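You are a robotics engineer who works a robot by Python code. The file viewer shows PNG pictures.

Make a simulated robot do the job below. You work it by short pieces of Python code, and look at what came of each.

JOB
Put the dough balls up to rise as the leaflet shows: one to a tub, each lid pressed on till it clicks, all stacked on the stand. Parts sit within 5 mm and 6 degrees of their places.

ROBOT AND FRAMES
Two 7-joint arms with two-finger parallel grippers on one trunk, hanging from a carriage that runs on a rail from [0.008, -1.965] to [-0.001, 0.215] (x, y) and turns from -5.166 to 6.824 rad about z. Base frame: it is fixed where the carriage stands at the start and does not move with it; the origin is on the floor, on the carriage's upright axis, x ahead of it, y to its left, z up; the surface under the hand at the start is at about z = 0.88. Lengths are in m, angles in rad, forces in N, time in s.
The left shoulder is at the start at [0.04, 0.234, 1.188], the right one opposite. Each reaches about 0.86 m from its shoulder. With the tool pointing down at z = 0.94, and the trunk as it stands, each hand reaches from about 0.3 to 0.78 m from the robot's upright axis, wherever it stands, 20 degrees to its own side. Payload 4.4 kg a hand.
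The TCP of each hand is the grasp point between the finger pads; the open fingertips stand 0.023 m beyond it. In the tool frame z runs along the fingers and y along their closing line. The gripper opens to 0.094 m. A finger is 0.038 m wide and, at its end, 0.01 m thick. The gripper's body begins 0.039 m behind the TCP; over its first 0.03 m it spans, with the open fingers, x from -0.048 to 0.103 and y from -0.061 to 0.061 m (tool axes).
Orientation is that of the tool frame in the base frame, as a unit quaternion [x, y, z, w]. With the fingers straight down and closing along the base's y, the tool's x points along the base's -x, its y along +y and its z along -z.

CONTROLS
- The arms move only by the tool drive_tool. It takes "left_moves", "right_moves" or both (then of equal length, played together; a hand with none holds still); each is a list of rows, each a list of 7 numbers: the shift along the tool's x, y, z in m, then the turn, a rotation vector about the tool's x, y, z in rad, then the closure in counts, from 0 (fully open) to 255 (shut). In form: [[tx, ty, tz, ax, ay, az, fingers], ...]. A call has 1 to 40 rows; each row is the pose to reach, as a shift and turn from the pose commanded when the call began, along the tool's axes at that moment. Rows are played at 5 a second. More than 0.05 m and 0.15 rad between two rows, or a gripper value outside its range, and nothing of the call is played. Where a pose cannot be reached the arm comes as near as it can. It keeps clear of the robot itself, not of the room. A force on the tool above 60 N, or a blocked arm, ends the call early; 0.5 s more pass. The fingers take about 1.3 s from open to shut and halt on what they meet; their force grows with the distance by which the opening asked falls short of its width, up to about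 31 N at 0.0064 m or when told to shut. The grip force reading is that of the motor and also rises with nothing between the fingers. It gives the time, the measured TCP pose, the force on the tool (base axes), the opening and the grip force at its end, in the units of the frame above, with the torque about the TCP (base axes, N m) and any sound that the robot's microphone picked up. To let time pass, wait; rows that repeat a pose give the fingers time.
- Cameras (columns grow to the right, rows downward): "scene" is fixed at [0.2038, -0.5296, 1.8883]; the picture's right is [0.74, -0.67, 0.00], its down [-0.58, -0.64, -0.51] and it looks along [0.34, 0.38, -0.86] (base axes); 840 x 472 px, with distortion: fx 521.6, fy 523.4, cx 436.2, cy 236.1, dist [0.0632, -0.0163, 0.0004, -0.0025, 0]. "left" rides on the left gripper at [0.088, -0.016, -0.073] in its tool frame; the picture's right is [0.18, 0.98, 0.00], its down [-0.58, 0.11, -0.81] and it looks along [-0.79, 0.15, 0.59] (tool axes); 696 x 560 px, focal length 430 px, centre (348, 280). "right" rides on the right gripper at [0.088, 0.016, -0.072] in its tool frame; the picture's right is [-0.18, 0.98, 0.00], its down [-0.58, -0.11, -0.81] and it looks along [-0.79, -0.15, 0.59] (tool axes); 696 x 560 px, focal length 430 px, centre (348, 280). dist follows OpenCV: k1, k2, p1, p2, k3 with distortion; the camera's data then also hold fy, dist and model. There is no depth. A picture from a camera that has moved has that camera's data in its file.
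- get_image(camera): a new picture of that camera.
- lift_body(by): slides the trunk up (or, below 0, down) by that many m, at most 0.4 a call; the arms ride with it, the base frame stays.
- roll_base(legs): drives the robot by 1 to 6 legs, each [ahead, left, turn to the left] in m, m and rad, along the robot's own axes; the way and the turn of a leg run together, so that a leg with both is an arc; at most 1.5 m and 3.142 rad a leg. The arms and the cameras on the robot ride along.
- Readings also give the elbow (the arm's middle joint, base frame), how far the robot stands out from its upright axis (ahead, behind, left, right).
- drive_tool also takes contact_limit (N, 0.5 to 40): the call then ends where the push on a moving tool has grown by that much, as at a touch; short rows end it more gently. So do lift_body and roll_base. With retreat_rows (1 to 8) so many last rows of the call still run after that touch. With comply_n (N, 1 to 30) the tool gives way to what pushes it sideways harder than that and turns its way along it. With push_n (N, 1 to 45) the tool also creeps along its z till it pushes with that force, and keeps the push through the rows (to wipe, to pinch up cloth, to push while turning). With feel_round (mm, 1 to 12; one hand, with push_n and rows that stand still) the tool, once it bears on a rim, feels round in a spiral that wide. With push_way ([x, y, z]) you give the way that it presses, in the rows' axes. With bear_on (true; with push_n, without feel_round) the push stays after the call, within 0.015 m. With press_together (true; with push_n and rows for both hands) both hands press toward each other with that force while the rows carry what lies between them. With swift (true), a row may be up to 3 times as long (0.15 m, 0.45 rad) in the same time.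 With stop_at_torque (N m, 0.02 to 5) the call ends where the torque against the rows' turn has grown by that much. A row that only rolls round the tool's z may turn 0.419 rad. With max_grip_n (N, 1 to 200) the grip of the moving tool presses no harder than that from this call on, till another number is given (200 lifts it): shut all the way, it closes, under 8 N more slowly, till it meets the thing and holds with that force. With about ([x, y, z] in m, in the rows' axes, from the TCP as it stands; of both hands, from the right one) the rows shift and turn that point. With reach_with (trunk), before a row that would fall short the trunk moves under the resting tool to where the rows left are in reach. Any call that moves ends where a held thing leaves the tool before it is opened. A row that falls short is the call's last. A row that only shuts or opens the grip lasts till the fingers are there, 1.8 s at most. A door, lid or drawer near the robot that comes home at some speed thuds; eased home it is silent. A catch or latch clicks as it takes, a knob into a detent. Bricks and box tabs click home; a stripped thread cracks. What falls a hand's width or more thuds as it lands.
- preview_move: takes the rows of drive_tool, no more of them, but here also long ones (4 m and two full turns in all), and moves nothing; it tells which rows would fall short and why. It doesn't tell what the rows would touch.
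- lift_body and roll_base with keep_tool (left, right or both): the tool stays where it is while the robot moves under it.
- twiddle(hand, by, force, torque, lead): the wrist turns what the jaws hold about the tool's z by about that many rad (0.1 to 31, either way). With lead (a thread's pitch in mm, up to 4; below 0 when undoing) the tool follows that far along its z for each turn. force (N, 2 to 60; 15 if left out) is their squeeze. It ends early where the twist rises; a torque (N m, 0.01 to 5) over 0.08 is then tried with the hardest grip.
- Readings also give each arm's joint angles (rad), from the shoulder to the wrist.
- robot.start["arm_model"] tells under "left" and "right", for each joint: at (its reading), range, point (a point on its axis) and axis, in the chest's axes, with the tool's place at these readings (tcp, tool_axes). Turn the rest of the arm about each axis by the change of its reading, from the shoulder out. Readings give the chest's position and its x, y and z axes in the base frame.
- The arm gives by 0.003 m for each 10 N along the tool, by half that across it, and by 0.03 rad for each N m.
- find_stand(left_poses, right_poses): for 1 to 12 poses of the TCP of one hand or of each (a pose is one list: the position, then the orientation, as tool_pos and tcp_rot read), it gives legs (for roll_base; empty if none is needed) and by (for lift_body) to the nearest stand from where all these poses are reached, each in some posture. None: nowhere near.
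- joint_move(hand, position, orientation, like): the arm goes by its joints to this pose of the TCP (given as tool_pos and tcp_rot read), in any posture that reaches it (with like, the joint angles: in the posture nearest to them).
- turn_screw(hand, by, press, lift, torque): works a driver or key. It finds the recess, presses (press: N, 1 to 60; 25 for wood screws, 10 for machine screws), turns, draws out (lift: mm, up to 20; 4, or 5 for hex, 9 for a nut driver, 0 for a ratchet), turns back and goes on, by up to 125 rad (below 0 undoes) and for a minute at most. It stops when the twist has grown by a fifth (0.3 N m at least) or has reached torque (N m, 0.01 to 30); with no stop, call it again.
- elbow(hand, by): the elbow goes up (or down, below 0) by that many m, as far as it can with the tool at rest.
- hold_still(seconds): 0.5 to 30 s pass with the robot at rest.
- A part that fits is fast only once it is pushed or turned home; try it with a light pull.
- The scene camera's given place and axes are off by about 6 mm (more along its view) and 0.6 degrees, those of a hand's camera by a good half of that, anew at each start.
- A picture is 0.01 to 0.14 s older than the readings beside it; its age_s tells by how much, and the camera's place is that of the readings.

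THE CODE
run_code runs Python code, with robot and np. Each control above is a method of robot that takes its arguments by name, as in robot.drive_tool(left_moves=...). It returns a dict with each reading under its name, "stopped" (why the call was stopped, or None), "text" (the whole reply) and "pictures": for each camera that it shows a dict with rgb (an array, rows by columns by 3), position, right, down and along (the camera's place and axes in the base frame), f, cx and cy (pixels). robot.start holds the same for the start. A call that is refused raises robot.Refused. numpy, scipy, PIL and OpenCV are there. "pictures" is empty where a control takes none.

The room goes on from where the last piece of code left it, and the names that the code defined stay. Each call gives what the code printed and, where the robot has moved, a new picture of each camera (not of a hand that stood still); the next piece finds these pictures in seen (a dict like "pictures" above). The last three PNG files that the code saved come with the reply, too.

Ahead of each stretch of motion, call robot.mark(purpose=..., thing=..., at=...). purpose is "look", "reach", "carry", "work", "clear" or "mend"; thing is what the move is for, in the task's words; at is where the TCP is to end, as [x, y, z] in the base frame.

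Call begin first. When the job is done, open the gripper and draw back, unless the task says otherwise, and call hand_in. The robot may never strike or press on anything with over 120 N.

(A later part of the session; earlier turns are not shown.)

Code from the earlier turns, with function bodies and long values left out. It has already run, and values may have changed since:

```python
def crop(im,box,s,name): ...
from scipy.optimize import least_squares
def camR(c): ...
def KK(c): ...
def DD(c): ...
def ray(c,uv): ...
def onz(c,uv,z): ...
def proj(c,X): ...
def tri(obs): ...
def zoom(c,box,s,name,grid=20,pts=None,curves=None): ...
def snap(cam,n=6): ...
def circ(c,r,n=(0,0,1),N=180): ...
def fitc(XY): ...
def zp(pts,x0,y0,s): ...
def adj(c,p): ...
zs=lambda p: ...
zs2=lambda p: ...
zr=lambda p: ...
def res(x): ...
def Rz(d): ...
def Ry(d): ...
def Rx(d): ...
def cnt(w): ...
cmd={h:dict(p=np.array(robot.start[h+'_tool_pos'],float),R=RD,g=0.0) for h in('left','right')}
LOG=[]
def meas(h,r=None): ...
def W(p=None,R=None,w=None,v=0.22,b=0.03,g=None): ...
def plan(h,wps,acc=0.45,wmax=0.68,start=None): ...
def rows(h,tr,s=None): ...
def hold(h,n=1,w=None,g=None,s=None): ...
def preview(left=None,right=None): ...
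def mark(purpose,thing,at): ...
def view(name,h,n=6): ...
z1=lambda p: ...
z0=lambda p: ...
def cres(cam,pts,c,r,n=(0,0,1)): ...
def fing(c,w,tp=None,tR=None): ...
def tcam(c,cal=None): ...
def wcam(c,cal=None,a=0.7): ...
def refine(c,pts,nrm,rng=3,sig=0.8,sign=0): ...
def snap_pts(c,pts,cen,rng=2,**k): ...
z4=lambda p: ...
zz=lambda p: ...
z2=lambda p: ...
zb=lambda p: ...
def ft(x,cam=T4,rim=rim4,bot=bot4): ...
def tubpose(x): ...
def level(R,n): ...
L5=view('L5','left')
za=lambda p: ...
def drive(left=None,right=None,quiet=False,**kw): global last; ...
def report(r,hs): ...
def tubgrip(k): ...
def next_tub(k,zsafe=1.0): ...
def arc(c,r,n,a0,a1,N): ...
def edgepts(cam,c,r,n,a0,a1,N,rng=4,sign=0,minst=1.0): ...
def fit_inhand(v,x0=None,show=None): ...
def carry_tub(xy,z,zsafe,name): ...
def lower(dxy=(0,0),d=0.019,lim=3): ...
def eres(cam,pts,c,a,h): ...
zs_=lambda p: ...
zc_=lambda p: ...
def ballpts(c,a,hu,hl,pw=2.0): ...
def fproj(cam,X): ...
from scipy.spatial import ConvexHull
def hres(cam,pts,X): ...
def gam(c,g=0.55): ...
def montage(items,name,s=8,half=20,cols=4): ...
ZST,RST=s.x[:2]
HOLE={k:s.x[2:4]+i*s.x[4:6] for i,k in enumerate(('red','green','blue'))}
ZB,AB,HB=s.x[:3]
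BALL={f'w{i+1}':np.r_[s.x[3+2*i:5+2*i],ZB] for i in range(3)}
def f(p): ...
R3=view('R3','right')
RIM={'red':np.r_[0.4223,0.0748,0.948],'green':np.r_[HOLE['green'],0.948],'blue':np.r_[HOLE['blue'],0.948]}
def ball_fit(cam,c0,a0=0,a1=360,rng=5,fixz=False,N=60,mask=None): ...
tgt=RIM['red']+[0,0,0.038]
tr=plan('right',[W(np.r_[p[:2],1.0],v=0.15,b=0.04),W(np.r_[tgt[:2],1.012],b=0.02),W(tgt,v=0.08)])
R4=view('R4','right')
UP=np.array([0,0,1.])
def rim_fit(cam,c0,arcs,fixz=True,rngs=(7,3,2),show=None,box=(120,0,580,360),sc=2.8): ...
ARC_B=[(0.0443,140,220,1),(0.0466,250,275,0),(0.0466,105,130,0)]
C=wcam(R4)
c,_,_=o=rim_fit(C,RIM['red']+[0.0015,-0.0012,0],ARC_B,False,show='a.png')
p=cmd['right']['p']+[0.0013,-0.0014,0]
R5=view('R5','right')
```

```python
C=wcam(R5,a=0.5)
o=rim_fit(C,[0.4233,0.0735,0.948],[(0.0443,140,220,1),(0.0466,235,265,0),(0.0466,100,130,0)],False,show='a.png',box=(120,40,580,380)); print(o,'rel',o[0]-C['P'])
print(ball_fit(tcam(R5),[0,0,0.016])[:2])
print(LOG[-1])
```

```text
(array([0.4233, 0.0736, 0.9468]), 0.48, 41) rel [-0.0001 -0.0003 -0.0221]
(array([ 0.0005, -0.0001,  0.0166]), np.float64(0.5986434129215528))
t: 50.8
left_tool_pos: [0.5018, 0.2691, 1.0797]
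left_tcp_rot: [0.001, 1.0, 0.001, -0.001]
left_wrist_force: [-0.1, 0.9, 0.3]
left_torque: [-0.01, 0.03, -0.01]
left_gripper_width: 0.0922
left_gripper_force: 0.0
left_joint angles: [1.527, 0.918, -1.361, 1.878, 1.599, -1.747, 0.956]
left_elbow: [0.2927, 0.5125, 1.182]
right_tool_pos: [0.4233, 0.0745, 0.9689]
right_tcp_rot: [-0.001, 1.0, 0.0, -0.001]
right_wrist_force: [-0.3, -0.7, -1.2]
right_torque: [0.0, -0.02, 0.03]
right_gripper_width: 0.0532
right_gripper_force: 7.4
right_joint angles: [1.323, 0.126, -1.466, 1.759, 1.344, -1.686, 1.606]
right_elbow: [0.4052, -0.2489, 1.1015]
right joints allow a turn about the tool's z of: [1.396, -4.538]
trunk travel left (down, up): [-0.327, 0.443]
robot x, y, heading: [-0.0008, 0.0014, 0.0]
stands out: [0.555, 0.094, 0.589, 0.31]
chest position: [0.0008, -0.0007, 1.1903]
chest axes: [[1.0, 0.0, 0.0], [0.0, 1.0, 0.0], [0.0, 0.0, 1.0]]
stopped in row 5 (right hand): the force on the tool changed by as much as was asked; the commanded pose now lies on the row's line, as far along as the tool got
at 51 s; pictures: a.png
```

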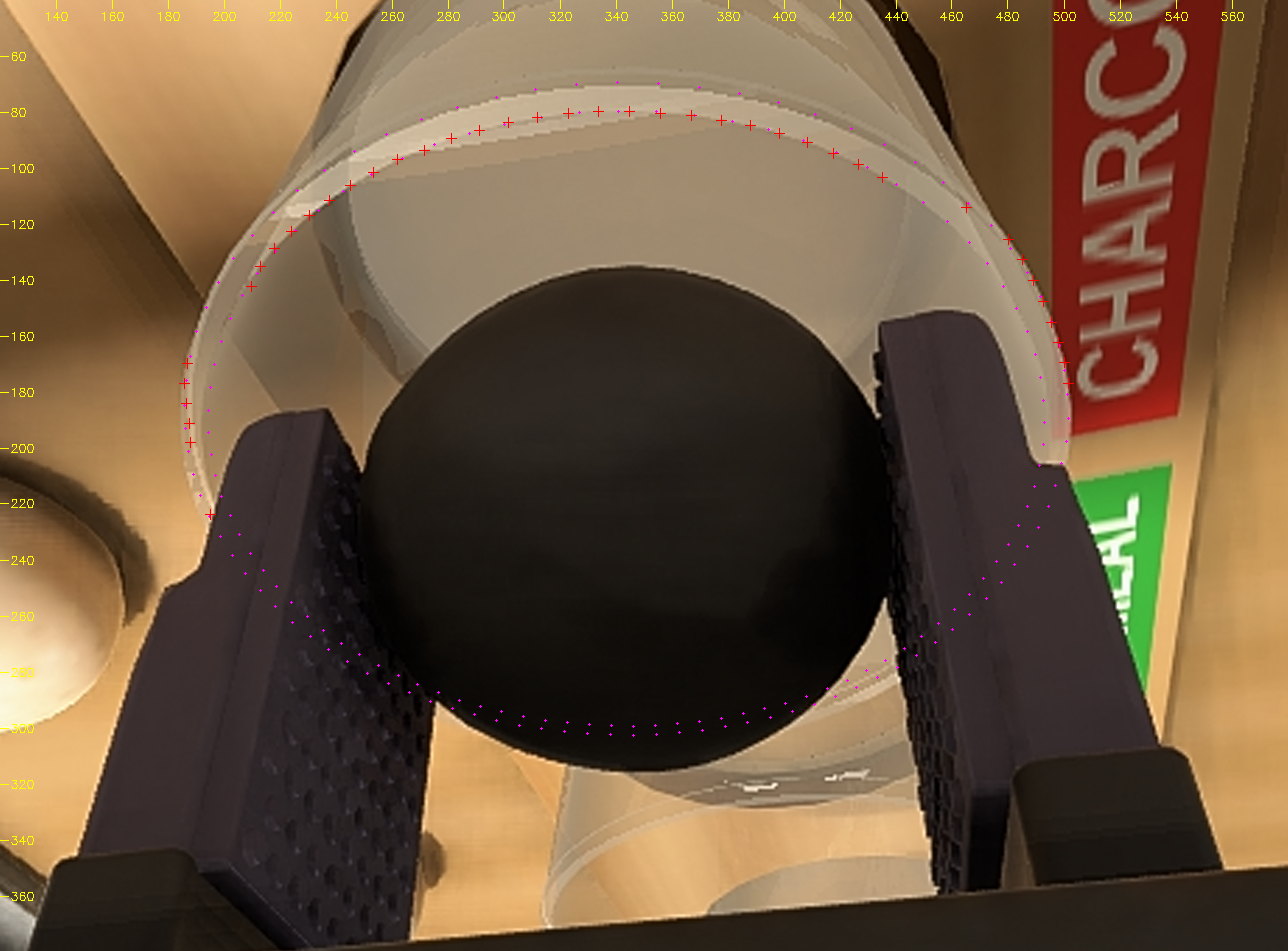

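```python
c=cmd['right']; mark('clear','charcoal dough ball',c['p']+[0,0,0.0025])
drive(right=[dict(p=c['p']+[0,0,0.0025],R=c['R'],g=c['g']),dict(p=c['p']+[0,0,0.0025],R=c['R'],g=cnt(0.068))]+[dict(p=c['p']+[0,0,0.0025],R=c['R'],g=cnt(0.068))])
R6=view('R6','right'); C=wcam(R6)
zoom(gam(R6,.7),(120,0,580,380),2.8,'a.png',curves=[fproj(C,ballpts([0.4233,0.0736,0.9055],AB,HB,HB))[::23]])
```

```text
t=56.2 right p=[0.4229 0.0737 0.9712] err_mm=[-0.7  0.3 -0.2] rot_err=[0.   0.11 0.11] F=[-0.8, 0.7, -1.2] T=[0.0, -0.03, -0.01] w=0.059 gf=0.2 q=[1.326, 0.126, -1.463, 1.761, 1.346, -1.689, 1.607]
at 57 s; pictures: scene, right, a.png
```

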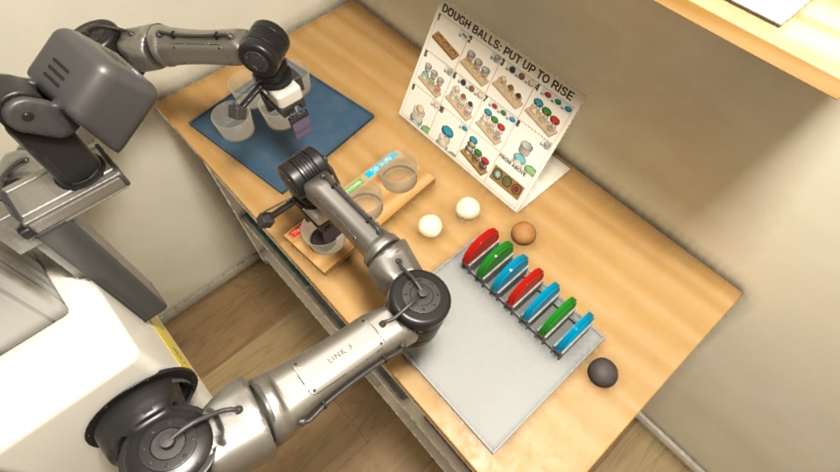

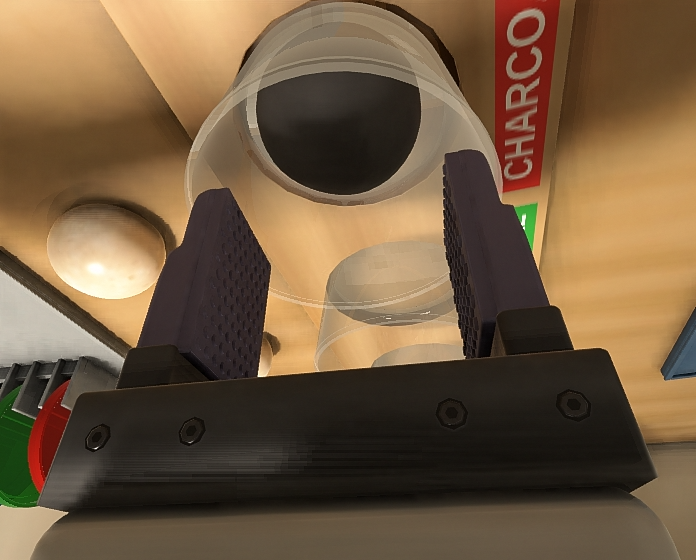

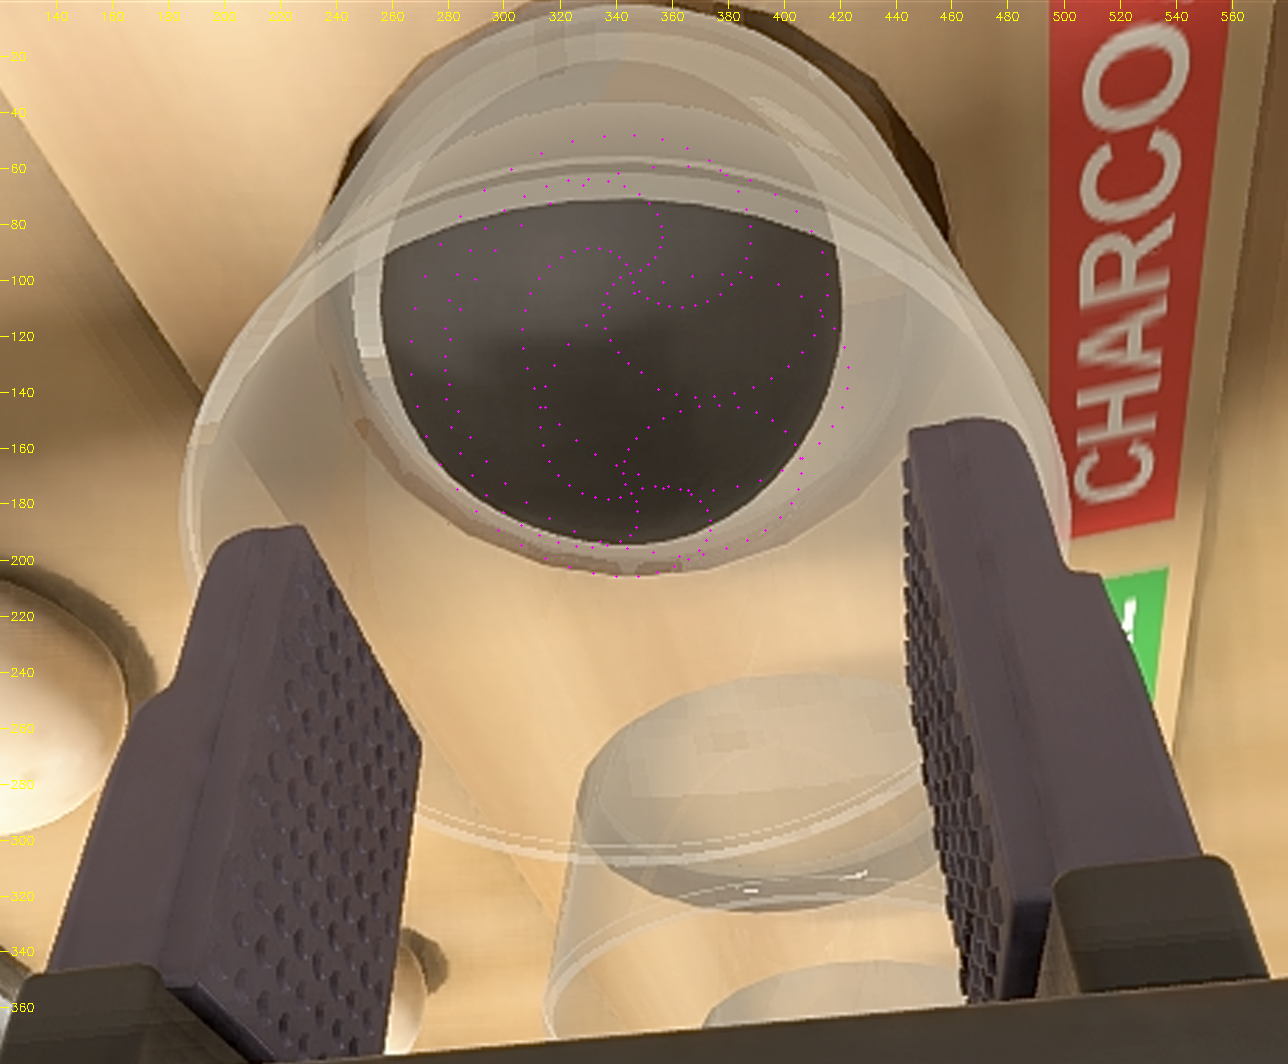

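```python
R6b=view('R6b','right'); C=wcam(R6b,a=0.5)
def rim_fit5(cam,c0,arcs,rngs=(7,3,2)):
    x=np.r_[c0,0,0]
    for rng in rngs:
        n=np.r_[x[3:],1]; E=[(edgepts(cam,x[:3],r,n,a0,a1,max(6,int(abs(a1-a0)/3)),rng,sg),r) for r,a0,a1,sg in arcs]; E=[e for e in E if len(e[0])]
        s=least_squares(lambda y:np.concatenate([cres(cam,e,y[:3],r,np.r_[y[3:],1]) for e,r in E]),x,x_scale=.01,loss='soft_l1',f_scale=.7); x=s.x
    return x,np.median(np.abs(s.fun)),E
x,m,E=rim_fit5(C,[0.422,0.0736,0.949],[(0.0443,140,220,1),(0.0466,235,265,0),(0.0466,100,130,0),(0.0466,-35,40,0)]); print(x,np.degrees(x[3:]),m)
bp=zp([(381,295),(395,390),(440,470),(520,527),(620,545),(720,520),(795,445),(835,360),(841,290),(620,60),(500,100),(740,100)],120,0,2.8)
s=least_squares(lambda x:eres(C,bp,x,AB,HB),[0.42,0.07,0.905],x_scale=.01); print('ball',s.x,np.round(s.fun,1))
zoom(gam(R6b,.8),(120,0,580,380),2.8,'a.png',curves=[proj(C,circ(x[:3],0.0466,np.r_[x[3:],1],90)),proj(C,circ(np.r_[HOLE['red']+[0,-0.0015],ZST],RST,N=90))])
print(LOG[-1])
```

```text
[ 0.4219  0.0732  0.9496 -0.0412  0.0041] [-2.3596  0.2344] 0.1800338153877764
ball [0.4141 0.0731 0.9084] [-1.2 -0.4  1.1  1.1  0.6  1.  -1.7 -1.1 -0.9  1.9 -2.3  1.9]
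t: 56.2
left_tool_pos: [0.5018, 0.2691, 1.0798]
left_tcp_rot: [0.001, 1.0, 0.001, -0.001]
left_wrist_force: [-0.6, -0.1, 0.9]
left_mean force: [0.29, 0.05, -0.25]
left_torque: [0.01, -0.02, 0.02]
left_gripper_width: 0.0922
left_gripper_force: 0.1
left_joint angles: [1.527, 0.918, -1.361, 1.878, 1.599, -1.747, 0.956]
left_elbow: [0.2927, 0.5125, 1.182]
right_tool_pos: [0.4229, 0.0737, 0.9712]
right_tcp_rot: [-0.001, 1.0, 0.0, -0.001]
right_wrist_force: [-0.8, 0.7, -1.2]
right_mean force: [0.48, -0.03, -0.79]
right_torque: [0.0, -0.03, -0.01]
right_gripper_width: 0.059
right_gripper_force: 0.2
right_joint angles: [1.326, 0.126, -1.463, 1.761, 1.346, -1.689, 1.607]
right_elbow: [0.4017, -0.2508, 1.1004]
right joints allow a turn about the tool's z of: [1.396, -4.538]
trunk travel left (down, up): [-0.327, 0.443]
robot x, y, heading: [-0.0008, 0.0014, 0.0]
stands out: [0.555, 0.094, 0.589, 0.31]
chest position: [0.0008, -0.0007, 1.1903]
chest axes: [[1.0, 0.0, 0.0], [0.0, 1.0, 0.0], [0.0, 0.0, 1.0]]
at 59 s; pictures: a.png
```

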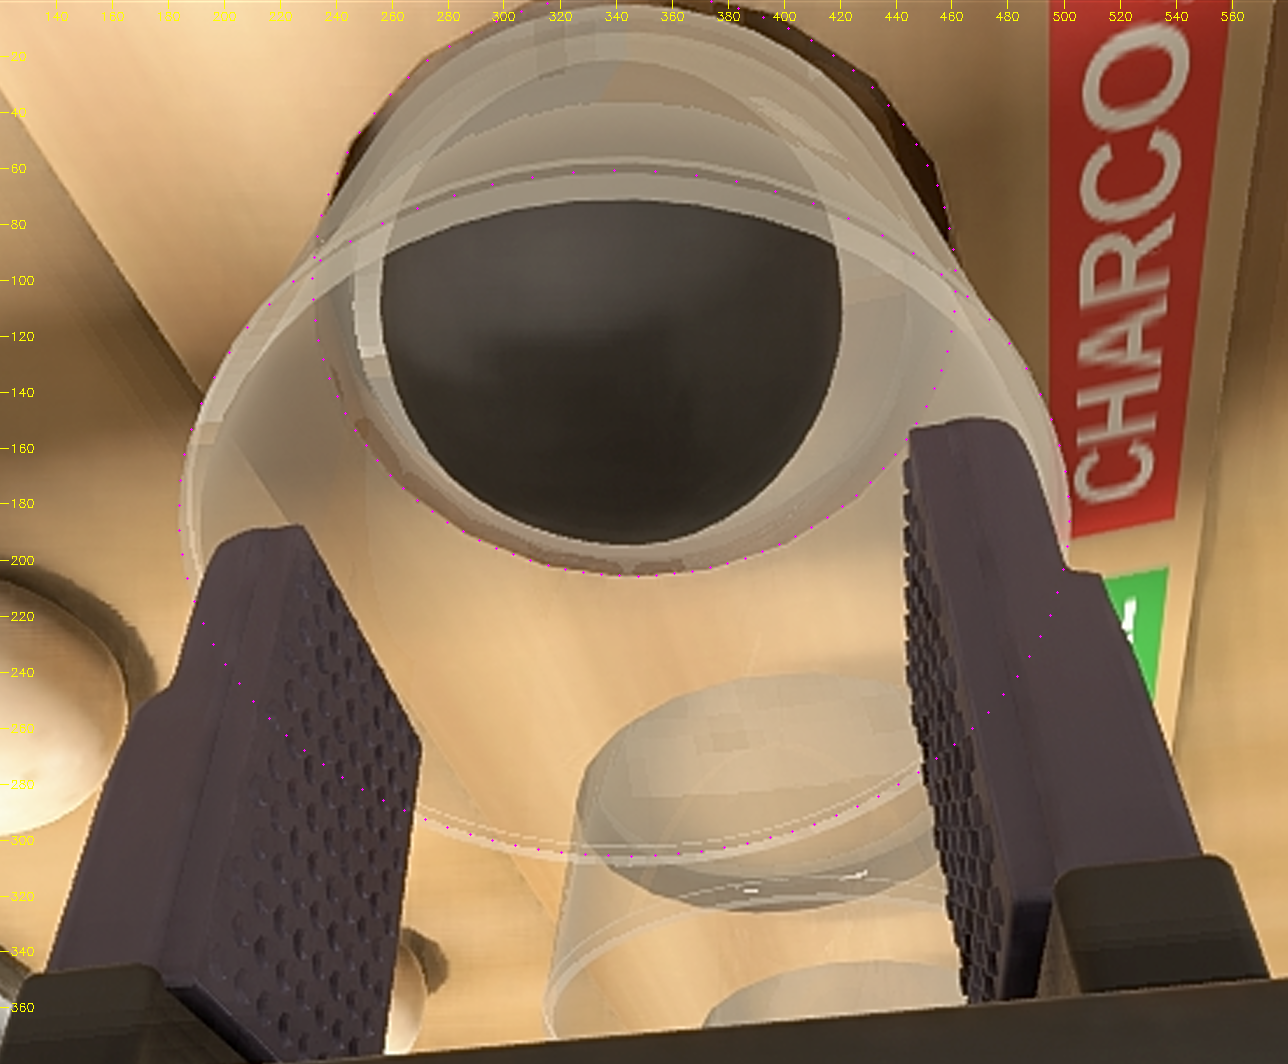

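```python
c=cmd['right']; mark('mend','tub',c['p']+[0,0,-0.002])
drive(right=[dict(p=c['p']+[0,0,-0.002],R=c['R'],g=c['g']),dict(p=c['p']+[0,0,-0.002],R=c['R'],g=cnt(0.044))]+[dict(p=c['p']+[0,0,-0.002],R=c['R'],g=cnt(0.044))]*2)
R7=view('R7','right'); C=wcam(R7,a=0.5)
x,m,E=rim_fit5(C,[0.423,0.0736,0.947],[(0.0443,140,220,1),(0.0466,235,265,0),(0.0466,100,130,0),(0.0466,-25,30,0)]); print(x,np.degrees(x[3:]),m)
o=ball_fit(C,[0.415,0.0731,0.9055],180,360,rng=8,fixz=True); print(o[:2]); print(ball_fit(C,o[0],180,360,rng=3)[:2])
zoom(gam(R7,.8),(120,0,580,380),2.8,'a.png',curves=[proj(C,circ(x[:3],0.0466,np.r_[x[3:],1],90))],pts=o[2])
print([l for l in LOG[-1].split('\n') if 'mean' in l])
```

```text
t=61.3 right p=[0.4233 0.0737 0.9698] err_mm=[-0.3  0.3  0.4] rot_err=[0.   0.23 0.  ] F=[-0.2, 0.5, 0.2] T=[0.0, 0.02, -0.02] w=0.0485 gf=0.1 q=[1.323, 0.127, -1.464, 1.761, 1.346, -1.688, 1.607]
[ 0.4245  0.0739  0.945  -0.0626 -0.0292] [-3.5845 -1.6734] 0.5030546997092055
(array([0.4151, 0.0738, 0.9055]), np.float64(0.2954663711464571))
(array([0.4157, 0.0737, 0.9049]), np.float64(0.2731795062623097))
['left_mean force: [-0.08, 0.03, 0.27]', 'right_mean force: [0.04, -0.15, -0.11]']
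at 61 s; pictures: scene, right, a.png
```

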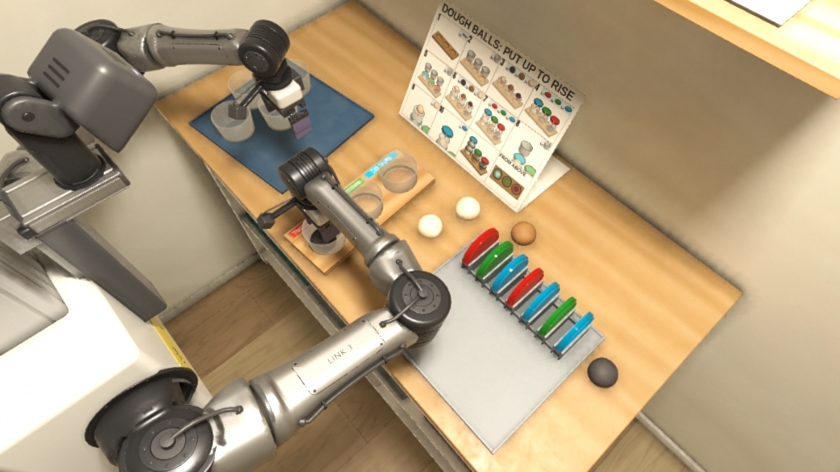

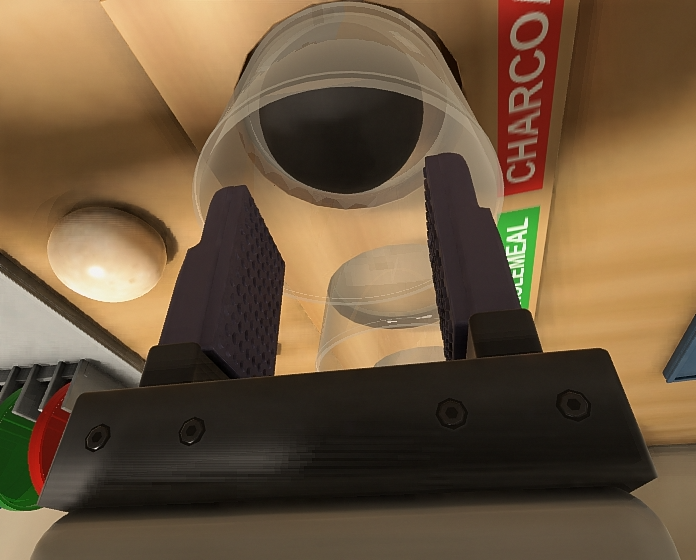

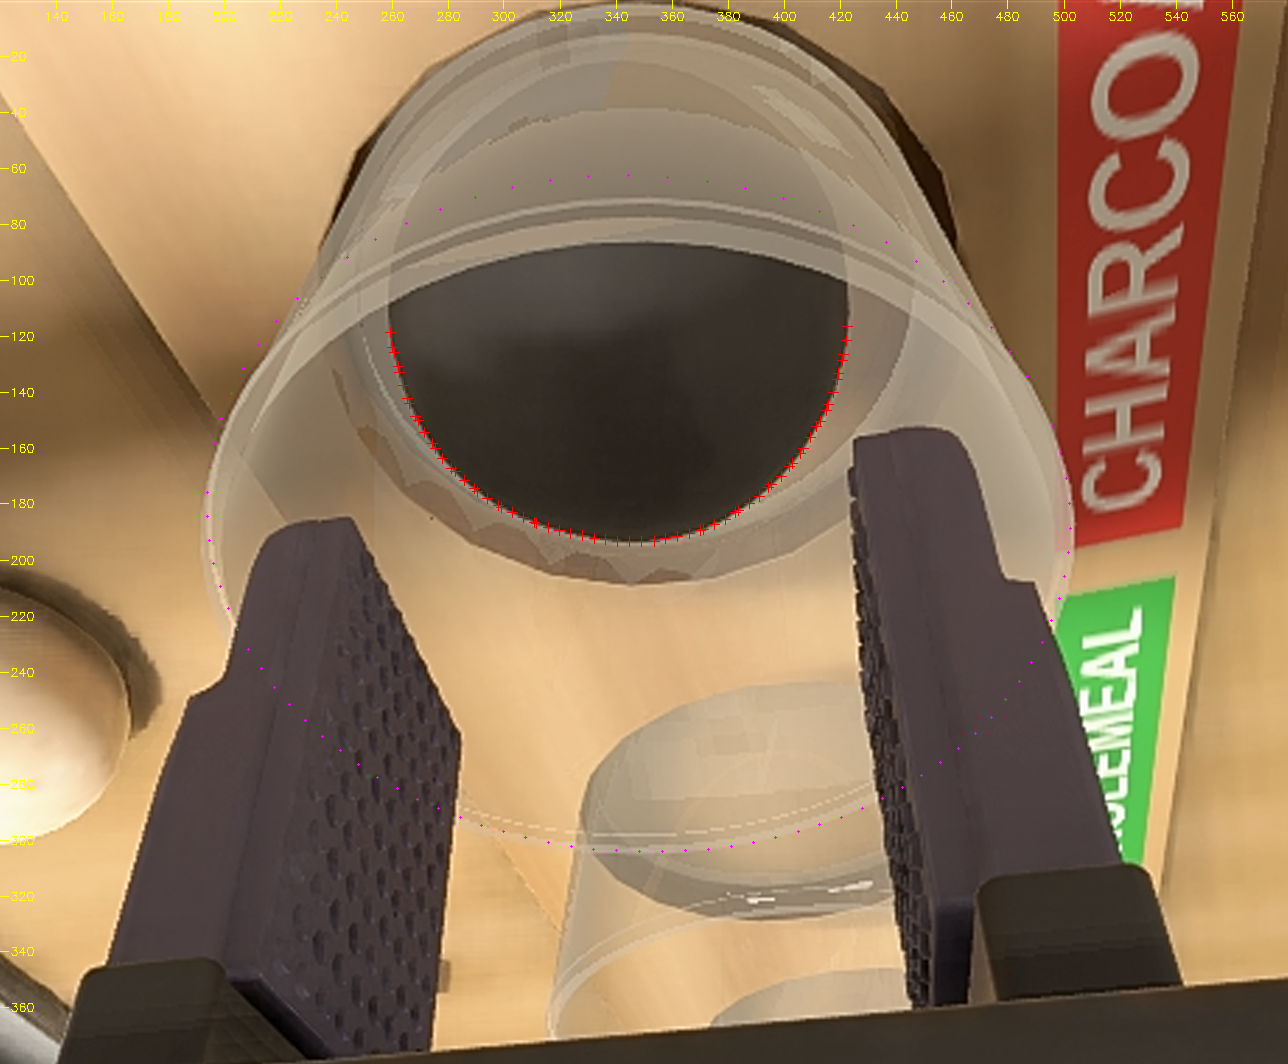

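```python
ARC_F=[(0.0443,140,220,1),(0.0466,235,265,0),(0.0466,100,130,0),(0.0466,-25,30,0)]
o=rim_fit(C,[0.4248,0.0745,0.9472],ARC_F,False,rngs=(4,2.5,2)); print(o); tc=o[0]
x,m,E=rim_fit5(C,tc,ARC_F,(2.5,2)); print(x,np.degrees(x[3:]),m)
off=np.array([0.4155,0.0737])-tc[:2]; print('ball offset',off)
d=cmd['right']['p'][:2]-C['P'][:2]
p0=np.r_[tc[:2]+d+[off[0]/2,off[1]],0.9495]
mark('mend','charcoal dough ball',np.r_[tc[:2]-[off[0]/2,0],0.9465])
drive(right=plan('right',[W(np.r_[p0[:2],0.966],w=0.035,v=0.01,b=0.002),W(p0,v=0.02)]))
R8=view('R8','right')
zoom(gam(R8,.8),(120,0,580,380),2.8,'a.png')
```

```text
(array([0.425 , 0.0741, 0.9476]), 0.15, 58)
[ 0.425   0.0741  0.9476  0.0012 -0.0005] [ 0.0677 -0.0309] 0.12963233743772914
ball offset [-0.0095 -0.0004]
t=63.3 right p=[0.4198 0.0741 0.9515] err_mm=[-0.6  0.5  2. ] rot_err=[0.   0.23 0.  ] F=[-0.1, 1.0, 0.4] T=[0.0, -0.01, 0.01] w=0.0363 gf=0.0 q=[1.293, 0.129, -1.487, 1.758, 1.312, -1.667, 1.606]
at 63 s; pictures: scene, right, a.png
```

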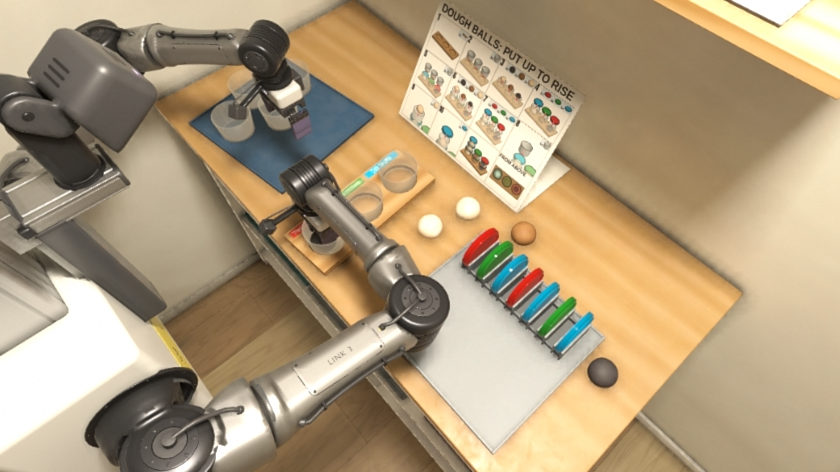

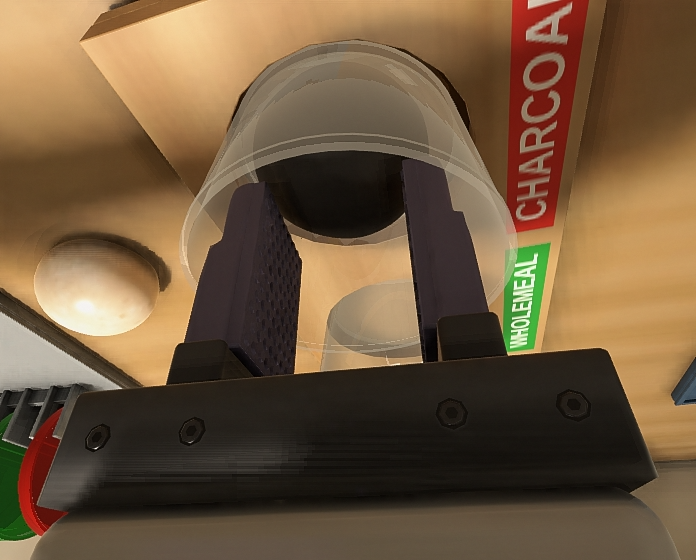

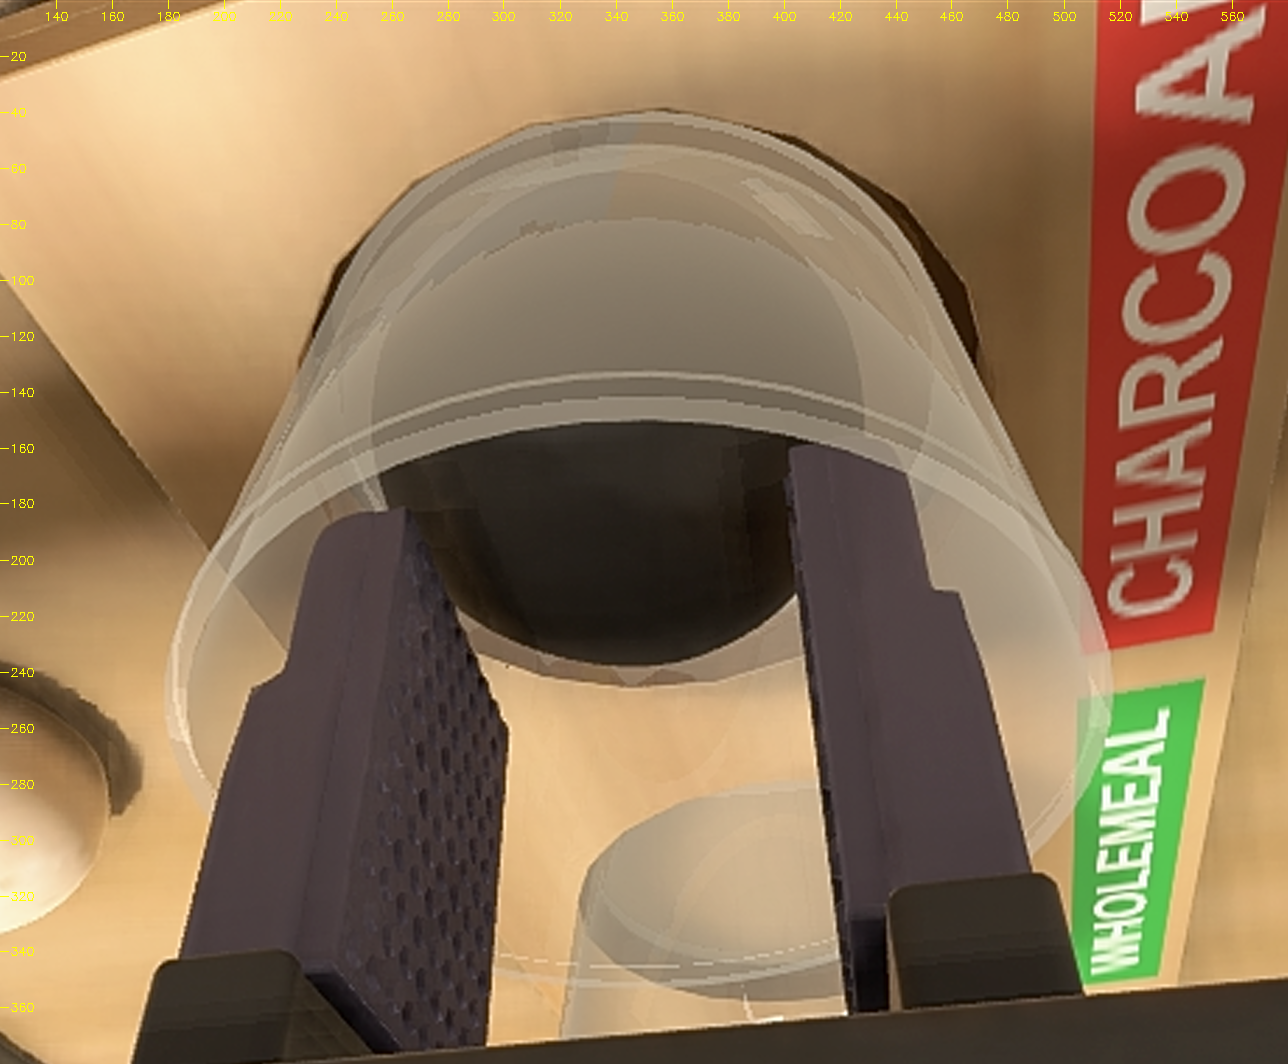

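```python
c=cmd['right']
tr=hold('right',3)+[dict(p=c['p']+[0.0095*k/5,0.0003*k/5,0],R=c['R'],g=c['g']) for k in range(1,6)]
r=drive(right=tr,push_n=3)
R9=view('R9','right'); R9['cp']=R9['tp']; C=wcam(R9)
o=ball_fit(C,[0.424,0.074,0.905],245,310,rng=12,fixz=True); print(o[:2])
o2=rim_fit(C,tc,ARC_F,False,rngs=(6,2.5,2)); print(o2)
zoom(gam(R9,.8),(120,0,580,380),2.8,'a.png',curves=[proj(C,circ(o2[0],0.0466,N=90))],pts=o[2])
```

```text
t=65.2 right p=[0.4295 0.0735 0.9482] err_mm=[-0.4 -0.4 -1.3] rot_err=[-0.23  0.    0.11] F=[-0.9, 0.4, 3.5] T=[-0.01, 0.05, 0.03] w=0.0354 gf=2.0 q=[1.295, 0.126, -1.489, 1.73, 1.307, -1.663, 1.578]
(array([0.4246, 0.0734, 0.905 ]), np.float64(0.2320829133852031))
(array([0.4258, 0.0733, 0.9481]), 0.12, 58)
at 65 s; pictures: scene, right, a.png
```

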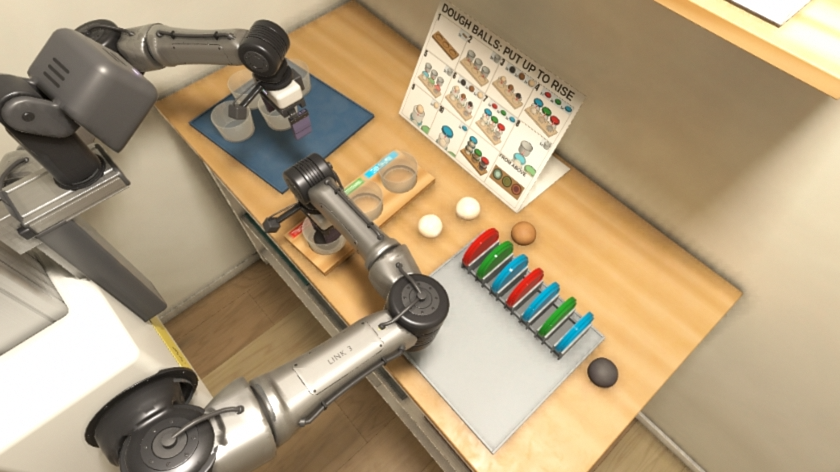

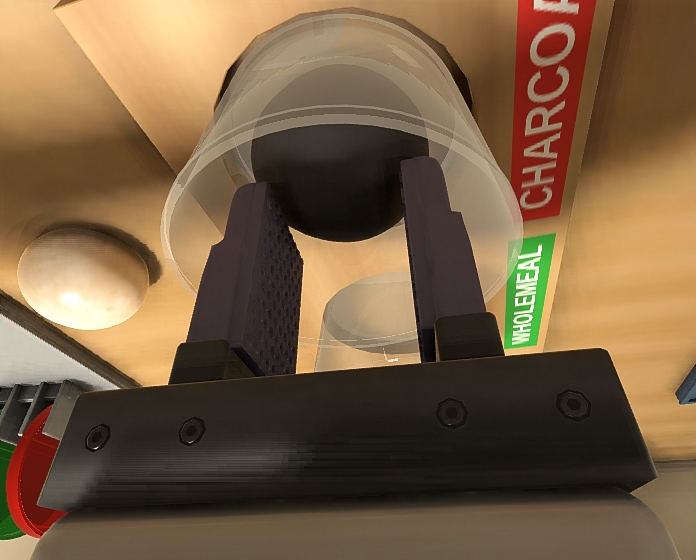

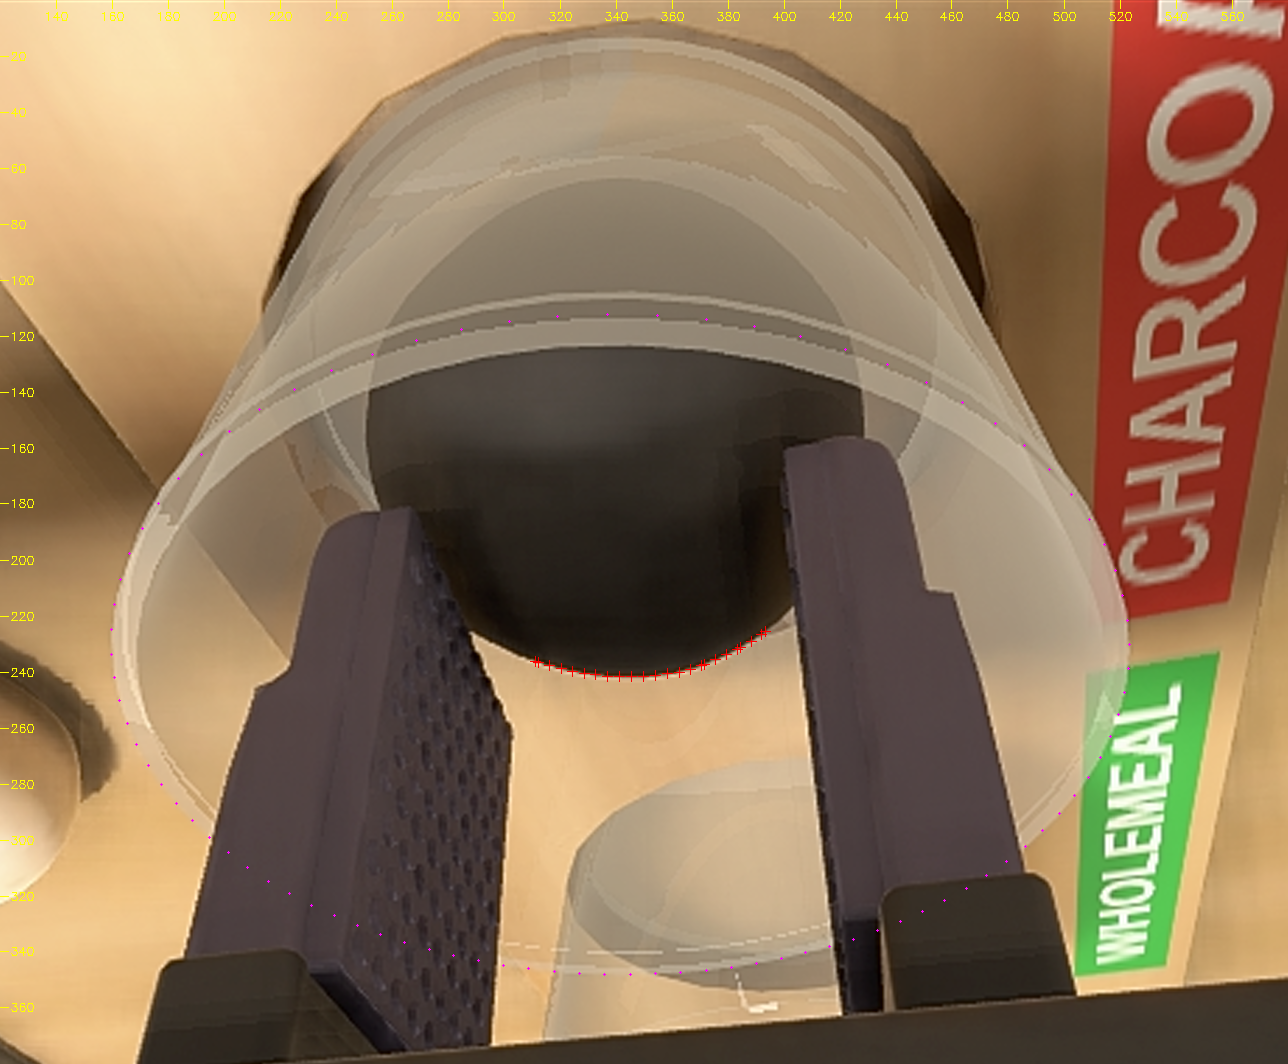

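```python
zq=lambda p,y0=0:zp([p],120,y0,2.8)[0]
for v,p,y0 in ((R4,(1141,470),0),(R5,(1177,415),40),(R6b,(1174,517),0),(R7,(1182,526),0),(R8,(1213,631),0),(R9,(1229,601),0)):
    print(onz(wcam(v,a=.5),zq(p,y0),ZST+0.001))
print('left cam',onz(wcam(L5,a=.5),za([(866,744)])[0],ZST+0.001))
rec9=zp([(262,305),(302,192),(382,100),(505,42),(650,20),(790,50),(905,125),(975,228),(987,290)],120,0,2.8)
print('recess',least_squares(lambda x:cres(wcam(R9),rec9,np.r_[x[:2],ZST],x[2]),[0.42,0.07,0.042],x_scale=.01).x)
```

```text
[0.468  0.1507 0.9013]
[0.4666 0.1502 0.9013]
[0.4666 0.15   0.9013]
[0.4671 0.1507 0.9013]
[0.4668 0.1507 0.9013]
[0.4675 0.1502 0.9013]
left cam [0.4672 0.1518 0.9013]
recess [0.4225 0.0746 0.042 ]
at 65 s; pictures: none, as the robot has not moved
```

```python
print(rim_fit5(C,o2[0],ARC_F,(2.5,2))[:2])
cmd['right']['p'][2]=0.9472
p=cmd['right']['p'].copy(); g=BALL['b1']+[0,0,0.018]
mark('reach','wholemeal dough ball',g)
drive(right=plan('right',[W(np.r_[p[:2],0.98],v=0.08,b=0.005),W(np.r_[p[:2]+[0,-0.01],1.01],b=0.025),W(g+[-0.008,0,0.06],w=0.074)]))
R10=view('R10','right'); C=wcam(R10)
o=ball_fit(C,BALL['b1'],rng=8,fixz=True); print(o[:2],ball_fit(C,o[0])[:2]); BALL['b1']=o[0]
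zoom(R10,(0,0,696,400),2,'a.png',pts=o[2])
```

```text
(array([0.4258, 0.0733, 0.9481, 0.0001, 0.0004]), np.float64(0.20940788859980475))
t=68.3 right p=[ 0.4759 -0.2007  0.9784] err_mm=[ 0.2 -0.1  0.1] rot_err=[-0.11  0.11  0.  ] F=[-0.1, 1.1, 1.2] T=[-0.01, -0.01, 0.03] w=0.0754 gf=0.1 q=[1.288, 0.803, -1.353, 1.974, 1.396, -1.66, 1.143]
(array([ 0.4834, -0.2008,  0.9003]), np.float64(0.7902104611985564)) (array([ 0.485 , -0.2008,  0.8981]), np.float64(0.31465971282180244))
at 68 s; pictures: scene, right, a.png
```

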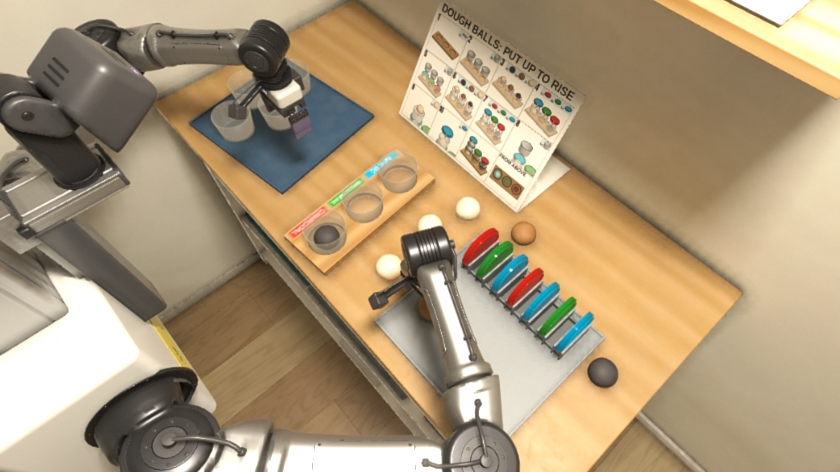

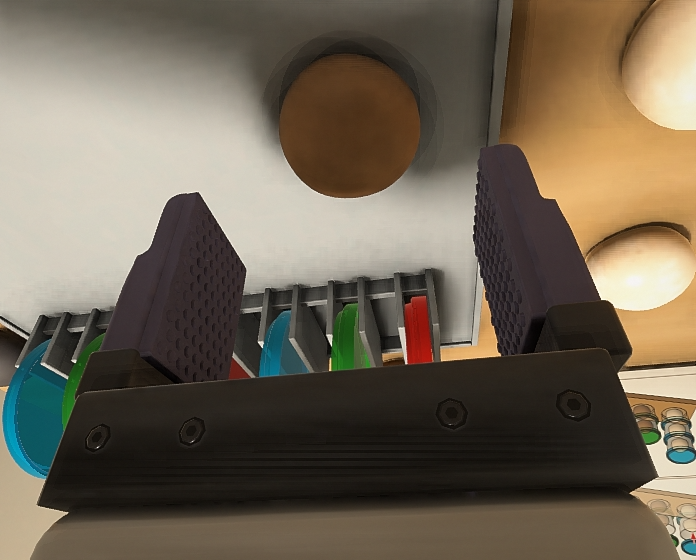

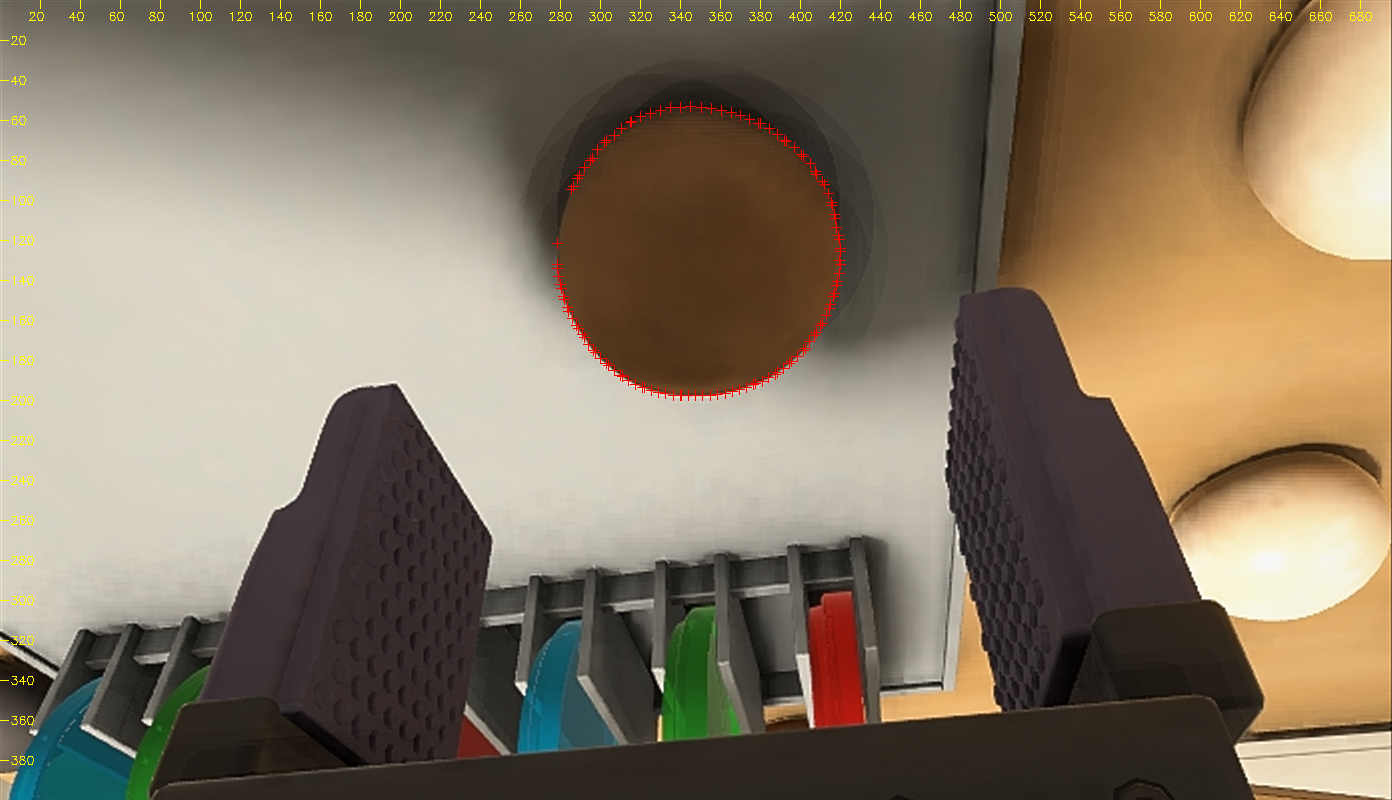

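```python
RIM['red']=np.array([0.4258,0.0745,0.948])
def pick_ball(g,thing,R=None):
    mark('reach',thing,g)
    drive(right=plan('right',[W(g+[0,0,0.03],R,w=0.074,v=0.1,b=0.012),W(g,v=0.06)]),quiet=True)
    drive(right=hold('right',1,g=255),max_grip_n=8)
    v=view('tmp','right',3); bc=ball_fit(tcam(v),[0,0,0.017]); print('ball in hand',bc[:2]); return bc[0]
def carry_ball(bc,rim,thing,name,via=(),R=None,dz=0.003,zup=None):
    p=cmd['right']['p']; R=R or cmd['right']['R']
    tgt=np.r_[rim[:2]-R.apply(bc)[:2],rim[2]+0.023+dz]; zs=tgt[2]+0.038
    mark('carry',thing,tgt)
    tr=plan('right',[W(np.r_[p[:2],zup or zs-0.012],v=0.15,b=0.035)]+list(via)+[W(np.r_[tgt[:2],zs],R,b=0.018),W(tgt,v=0.07)])
    if len(tr)<=40:
        pr=robot.preview_move(right_moves=rows('right',tr))
        if 'every row is in reach' not in pr['text']: print(pr['text']); return
    drive(right=tr)
    v=view(name,'right'); C=wcam(v); bc=ball_fit(tcam(v),bc); 
    o=rim_fit(C,rim+[0.0008,-0.0012,0],[(0.0443,140,220,1),(0.0466,235,265,0),(0.0466,100,130,0)],True,rngs=(5,2.5,2),show='a.png')
    print('rim',o,'ball',C['P']+C['Rt'].apply(bc[0]),'in hand',bc[:2]); return o[0][:2]-(C['P']+C['Rt'].apply(bc[0]))[:2]
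bc=pick_ball(np.array([0.4846,-0.2008,0.9175]),'wholemeal dough ball')
d=carry_ball(bc,RIM['green'],'wholemeal dough ball','R11'); print(d)
```

```text
t=71.9 right p=[ 0.4859 -0.2005  0.9173] err_mm=[ 1.3  0.3 -0.2] rot_err=[ 0.    0.   -0.11] F=[-0.7, 0.6, 0.7] T=[0.0, 0.02, 0.01] w=0.055 gf=5.4 q=[1.203, 0.782, -1.412, 1.897, 1.293, -1.557, 1.1]
ball in hand (array([ 0.0003, -0.    ,  0.0179]), np.float64(0.44279987510527186))
t=75.2 right p=[0.5331 0.0858 0.9749] err_mm=[-0.6  0.7  0.9] rot_err=[-0.11  0.   -0.11] F=[0.3, -0.7, -0.7] T=[-0.02, 0.0, 0.01] w=0.055 gf=5.6 q=[1.368, 0.033, -1.435, 1.328, 1.342, -1.646, 1.274]
rim (array([0.5343, 0.0831, 0.948 ]), 0.19, 43) ball [0.5328 0.0852 0.9567] in hand (array([ 0.0007, -0.0001,  0.0176]), np.float64(0.3346719438880566))
[ 0.0015 -0.0021]
at 75 s; pictures: scene, right, a.png
```

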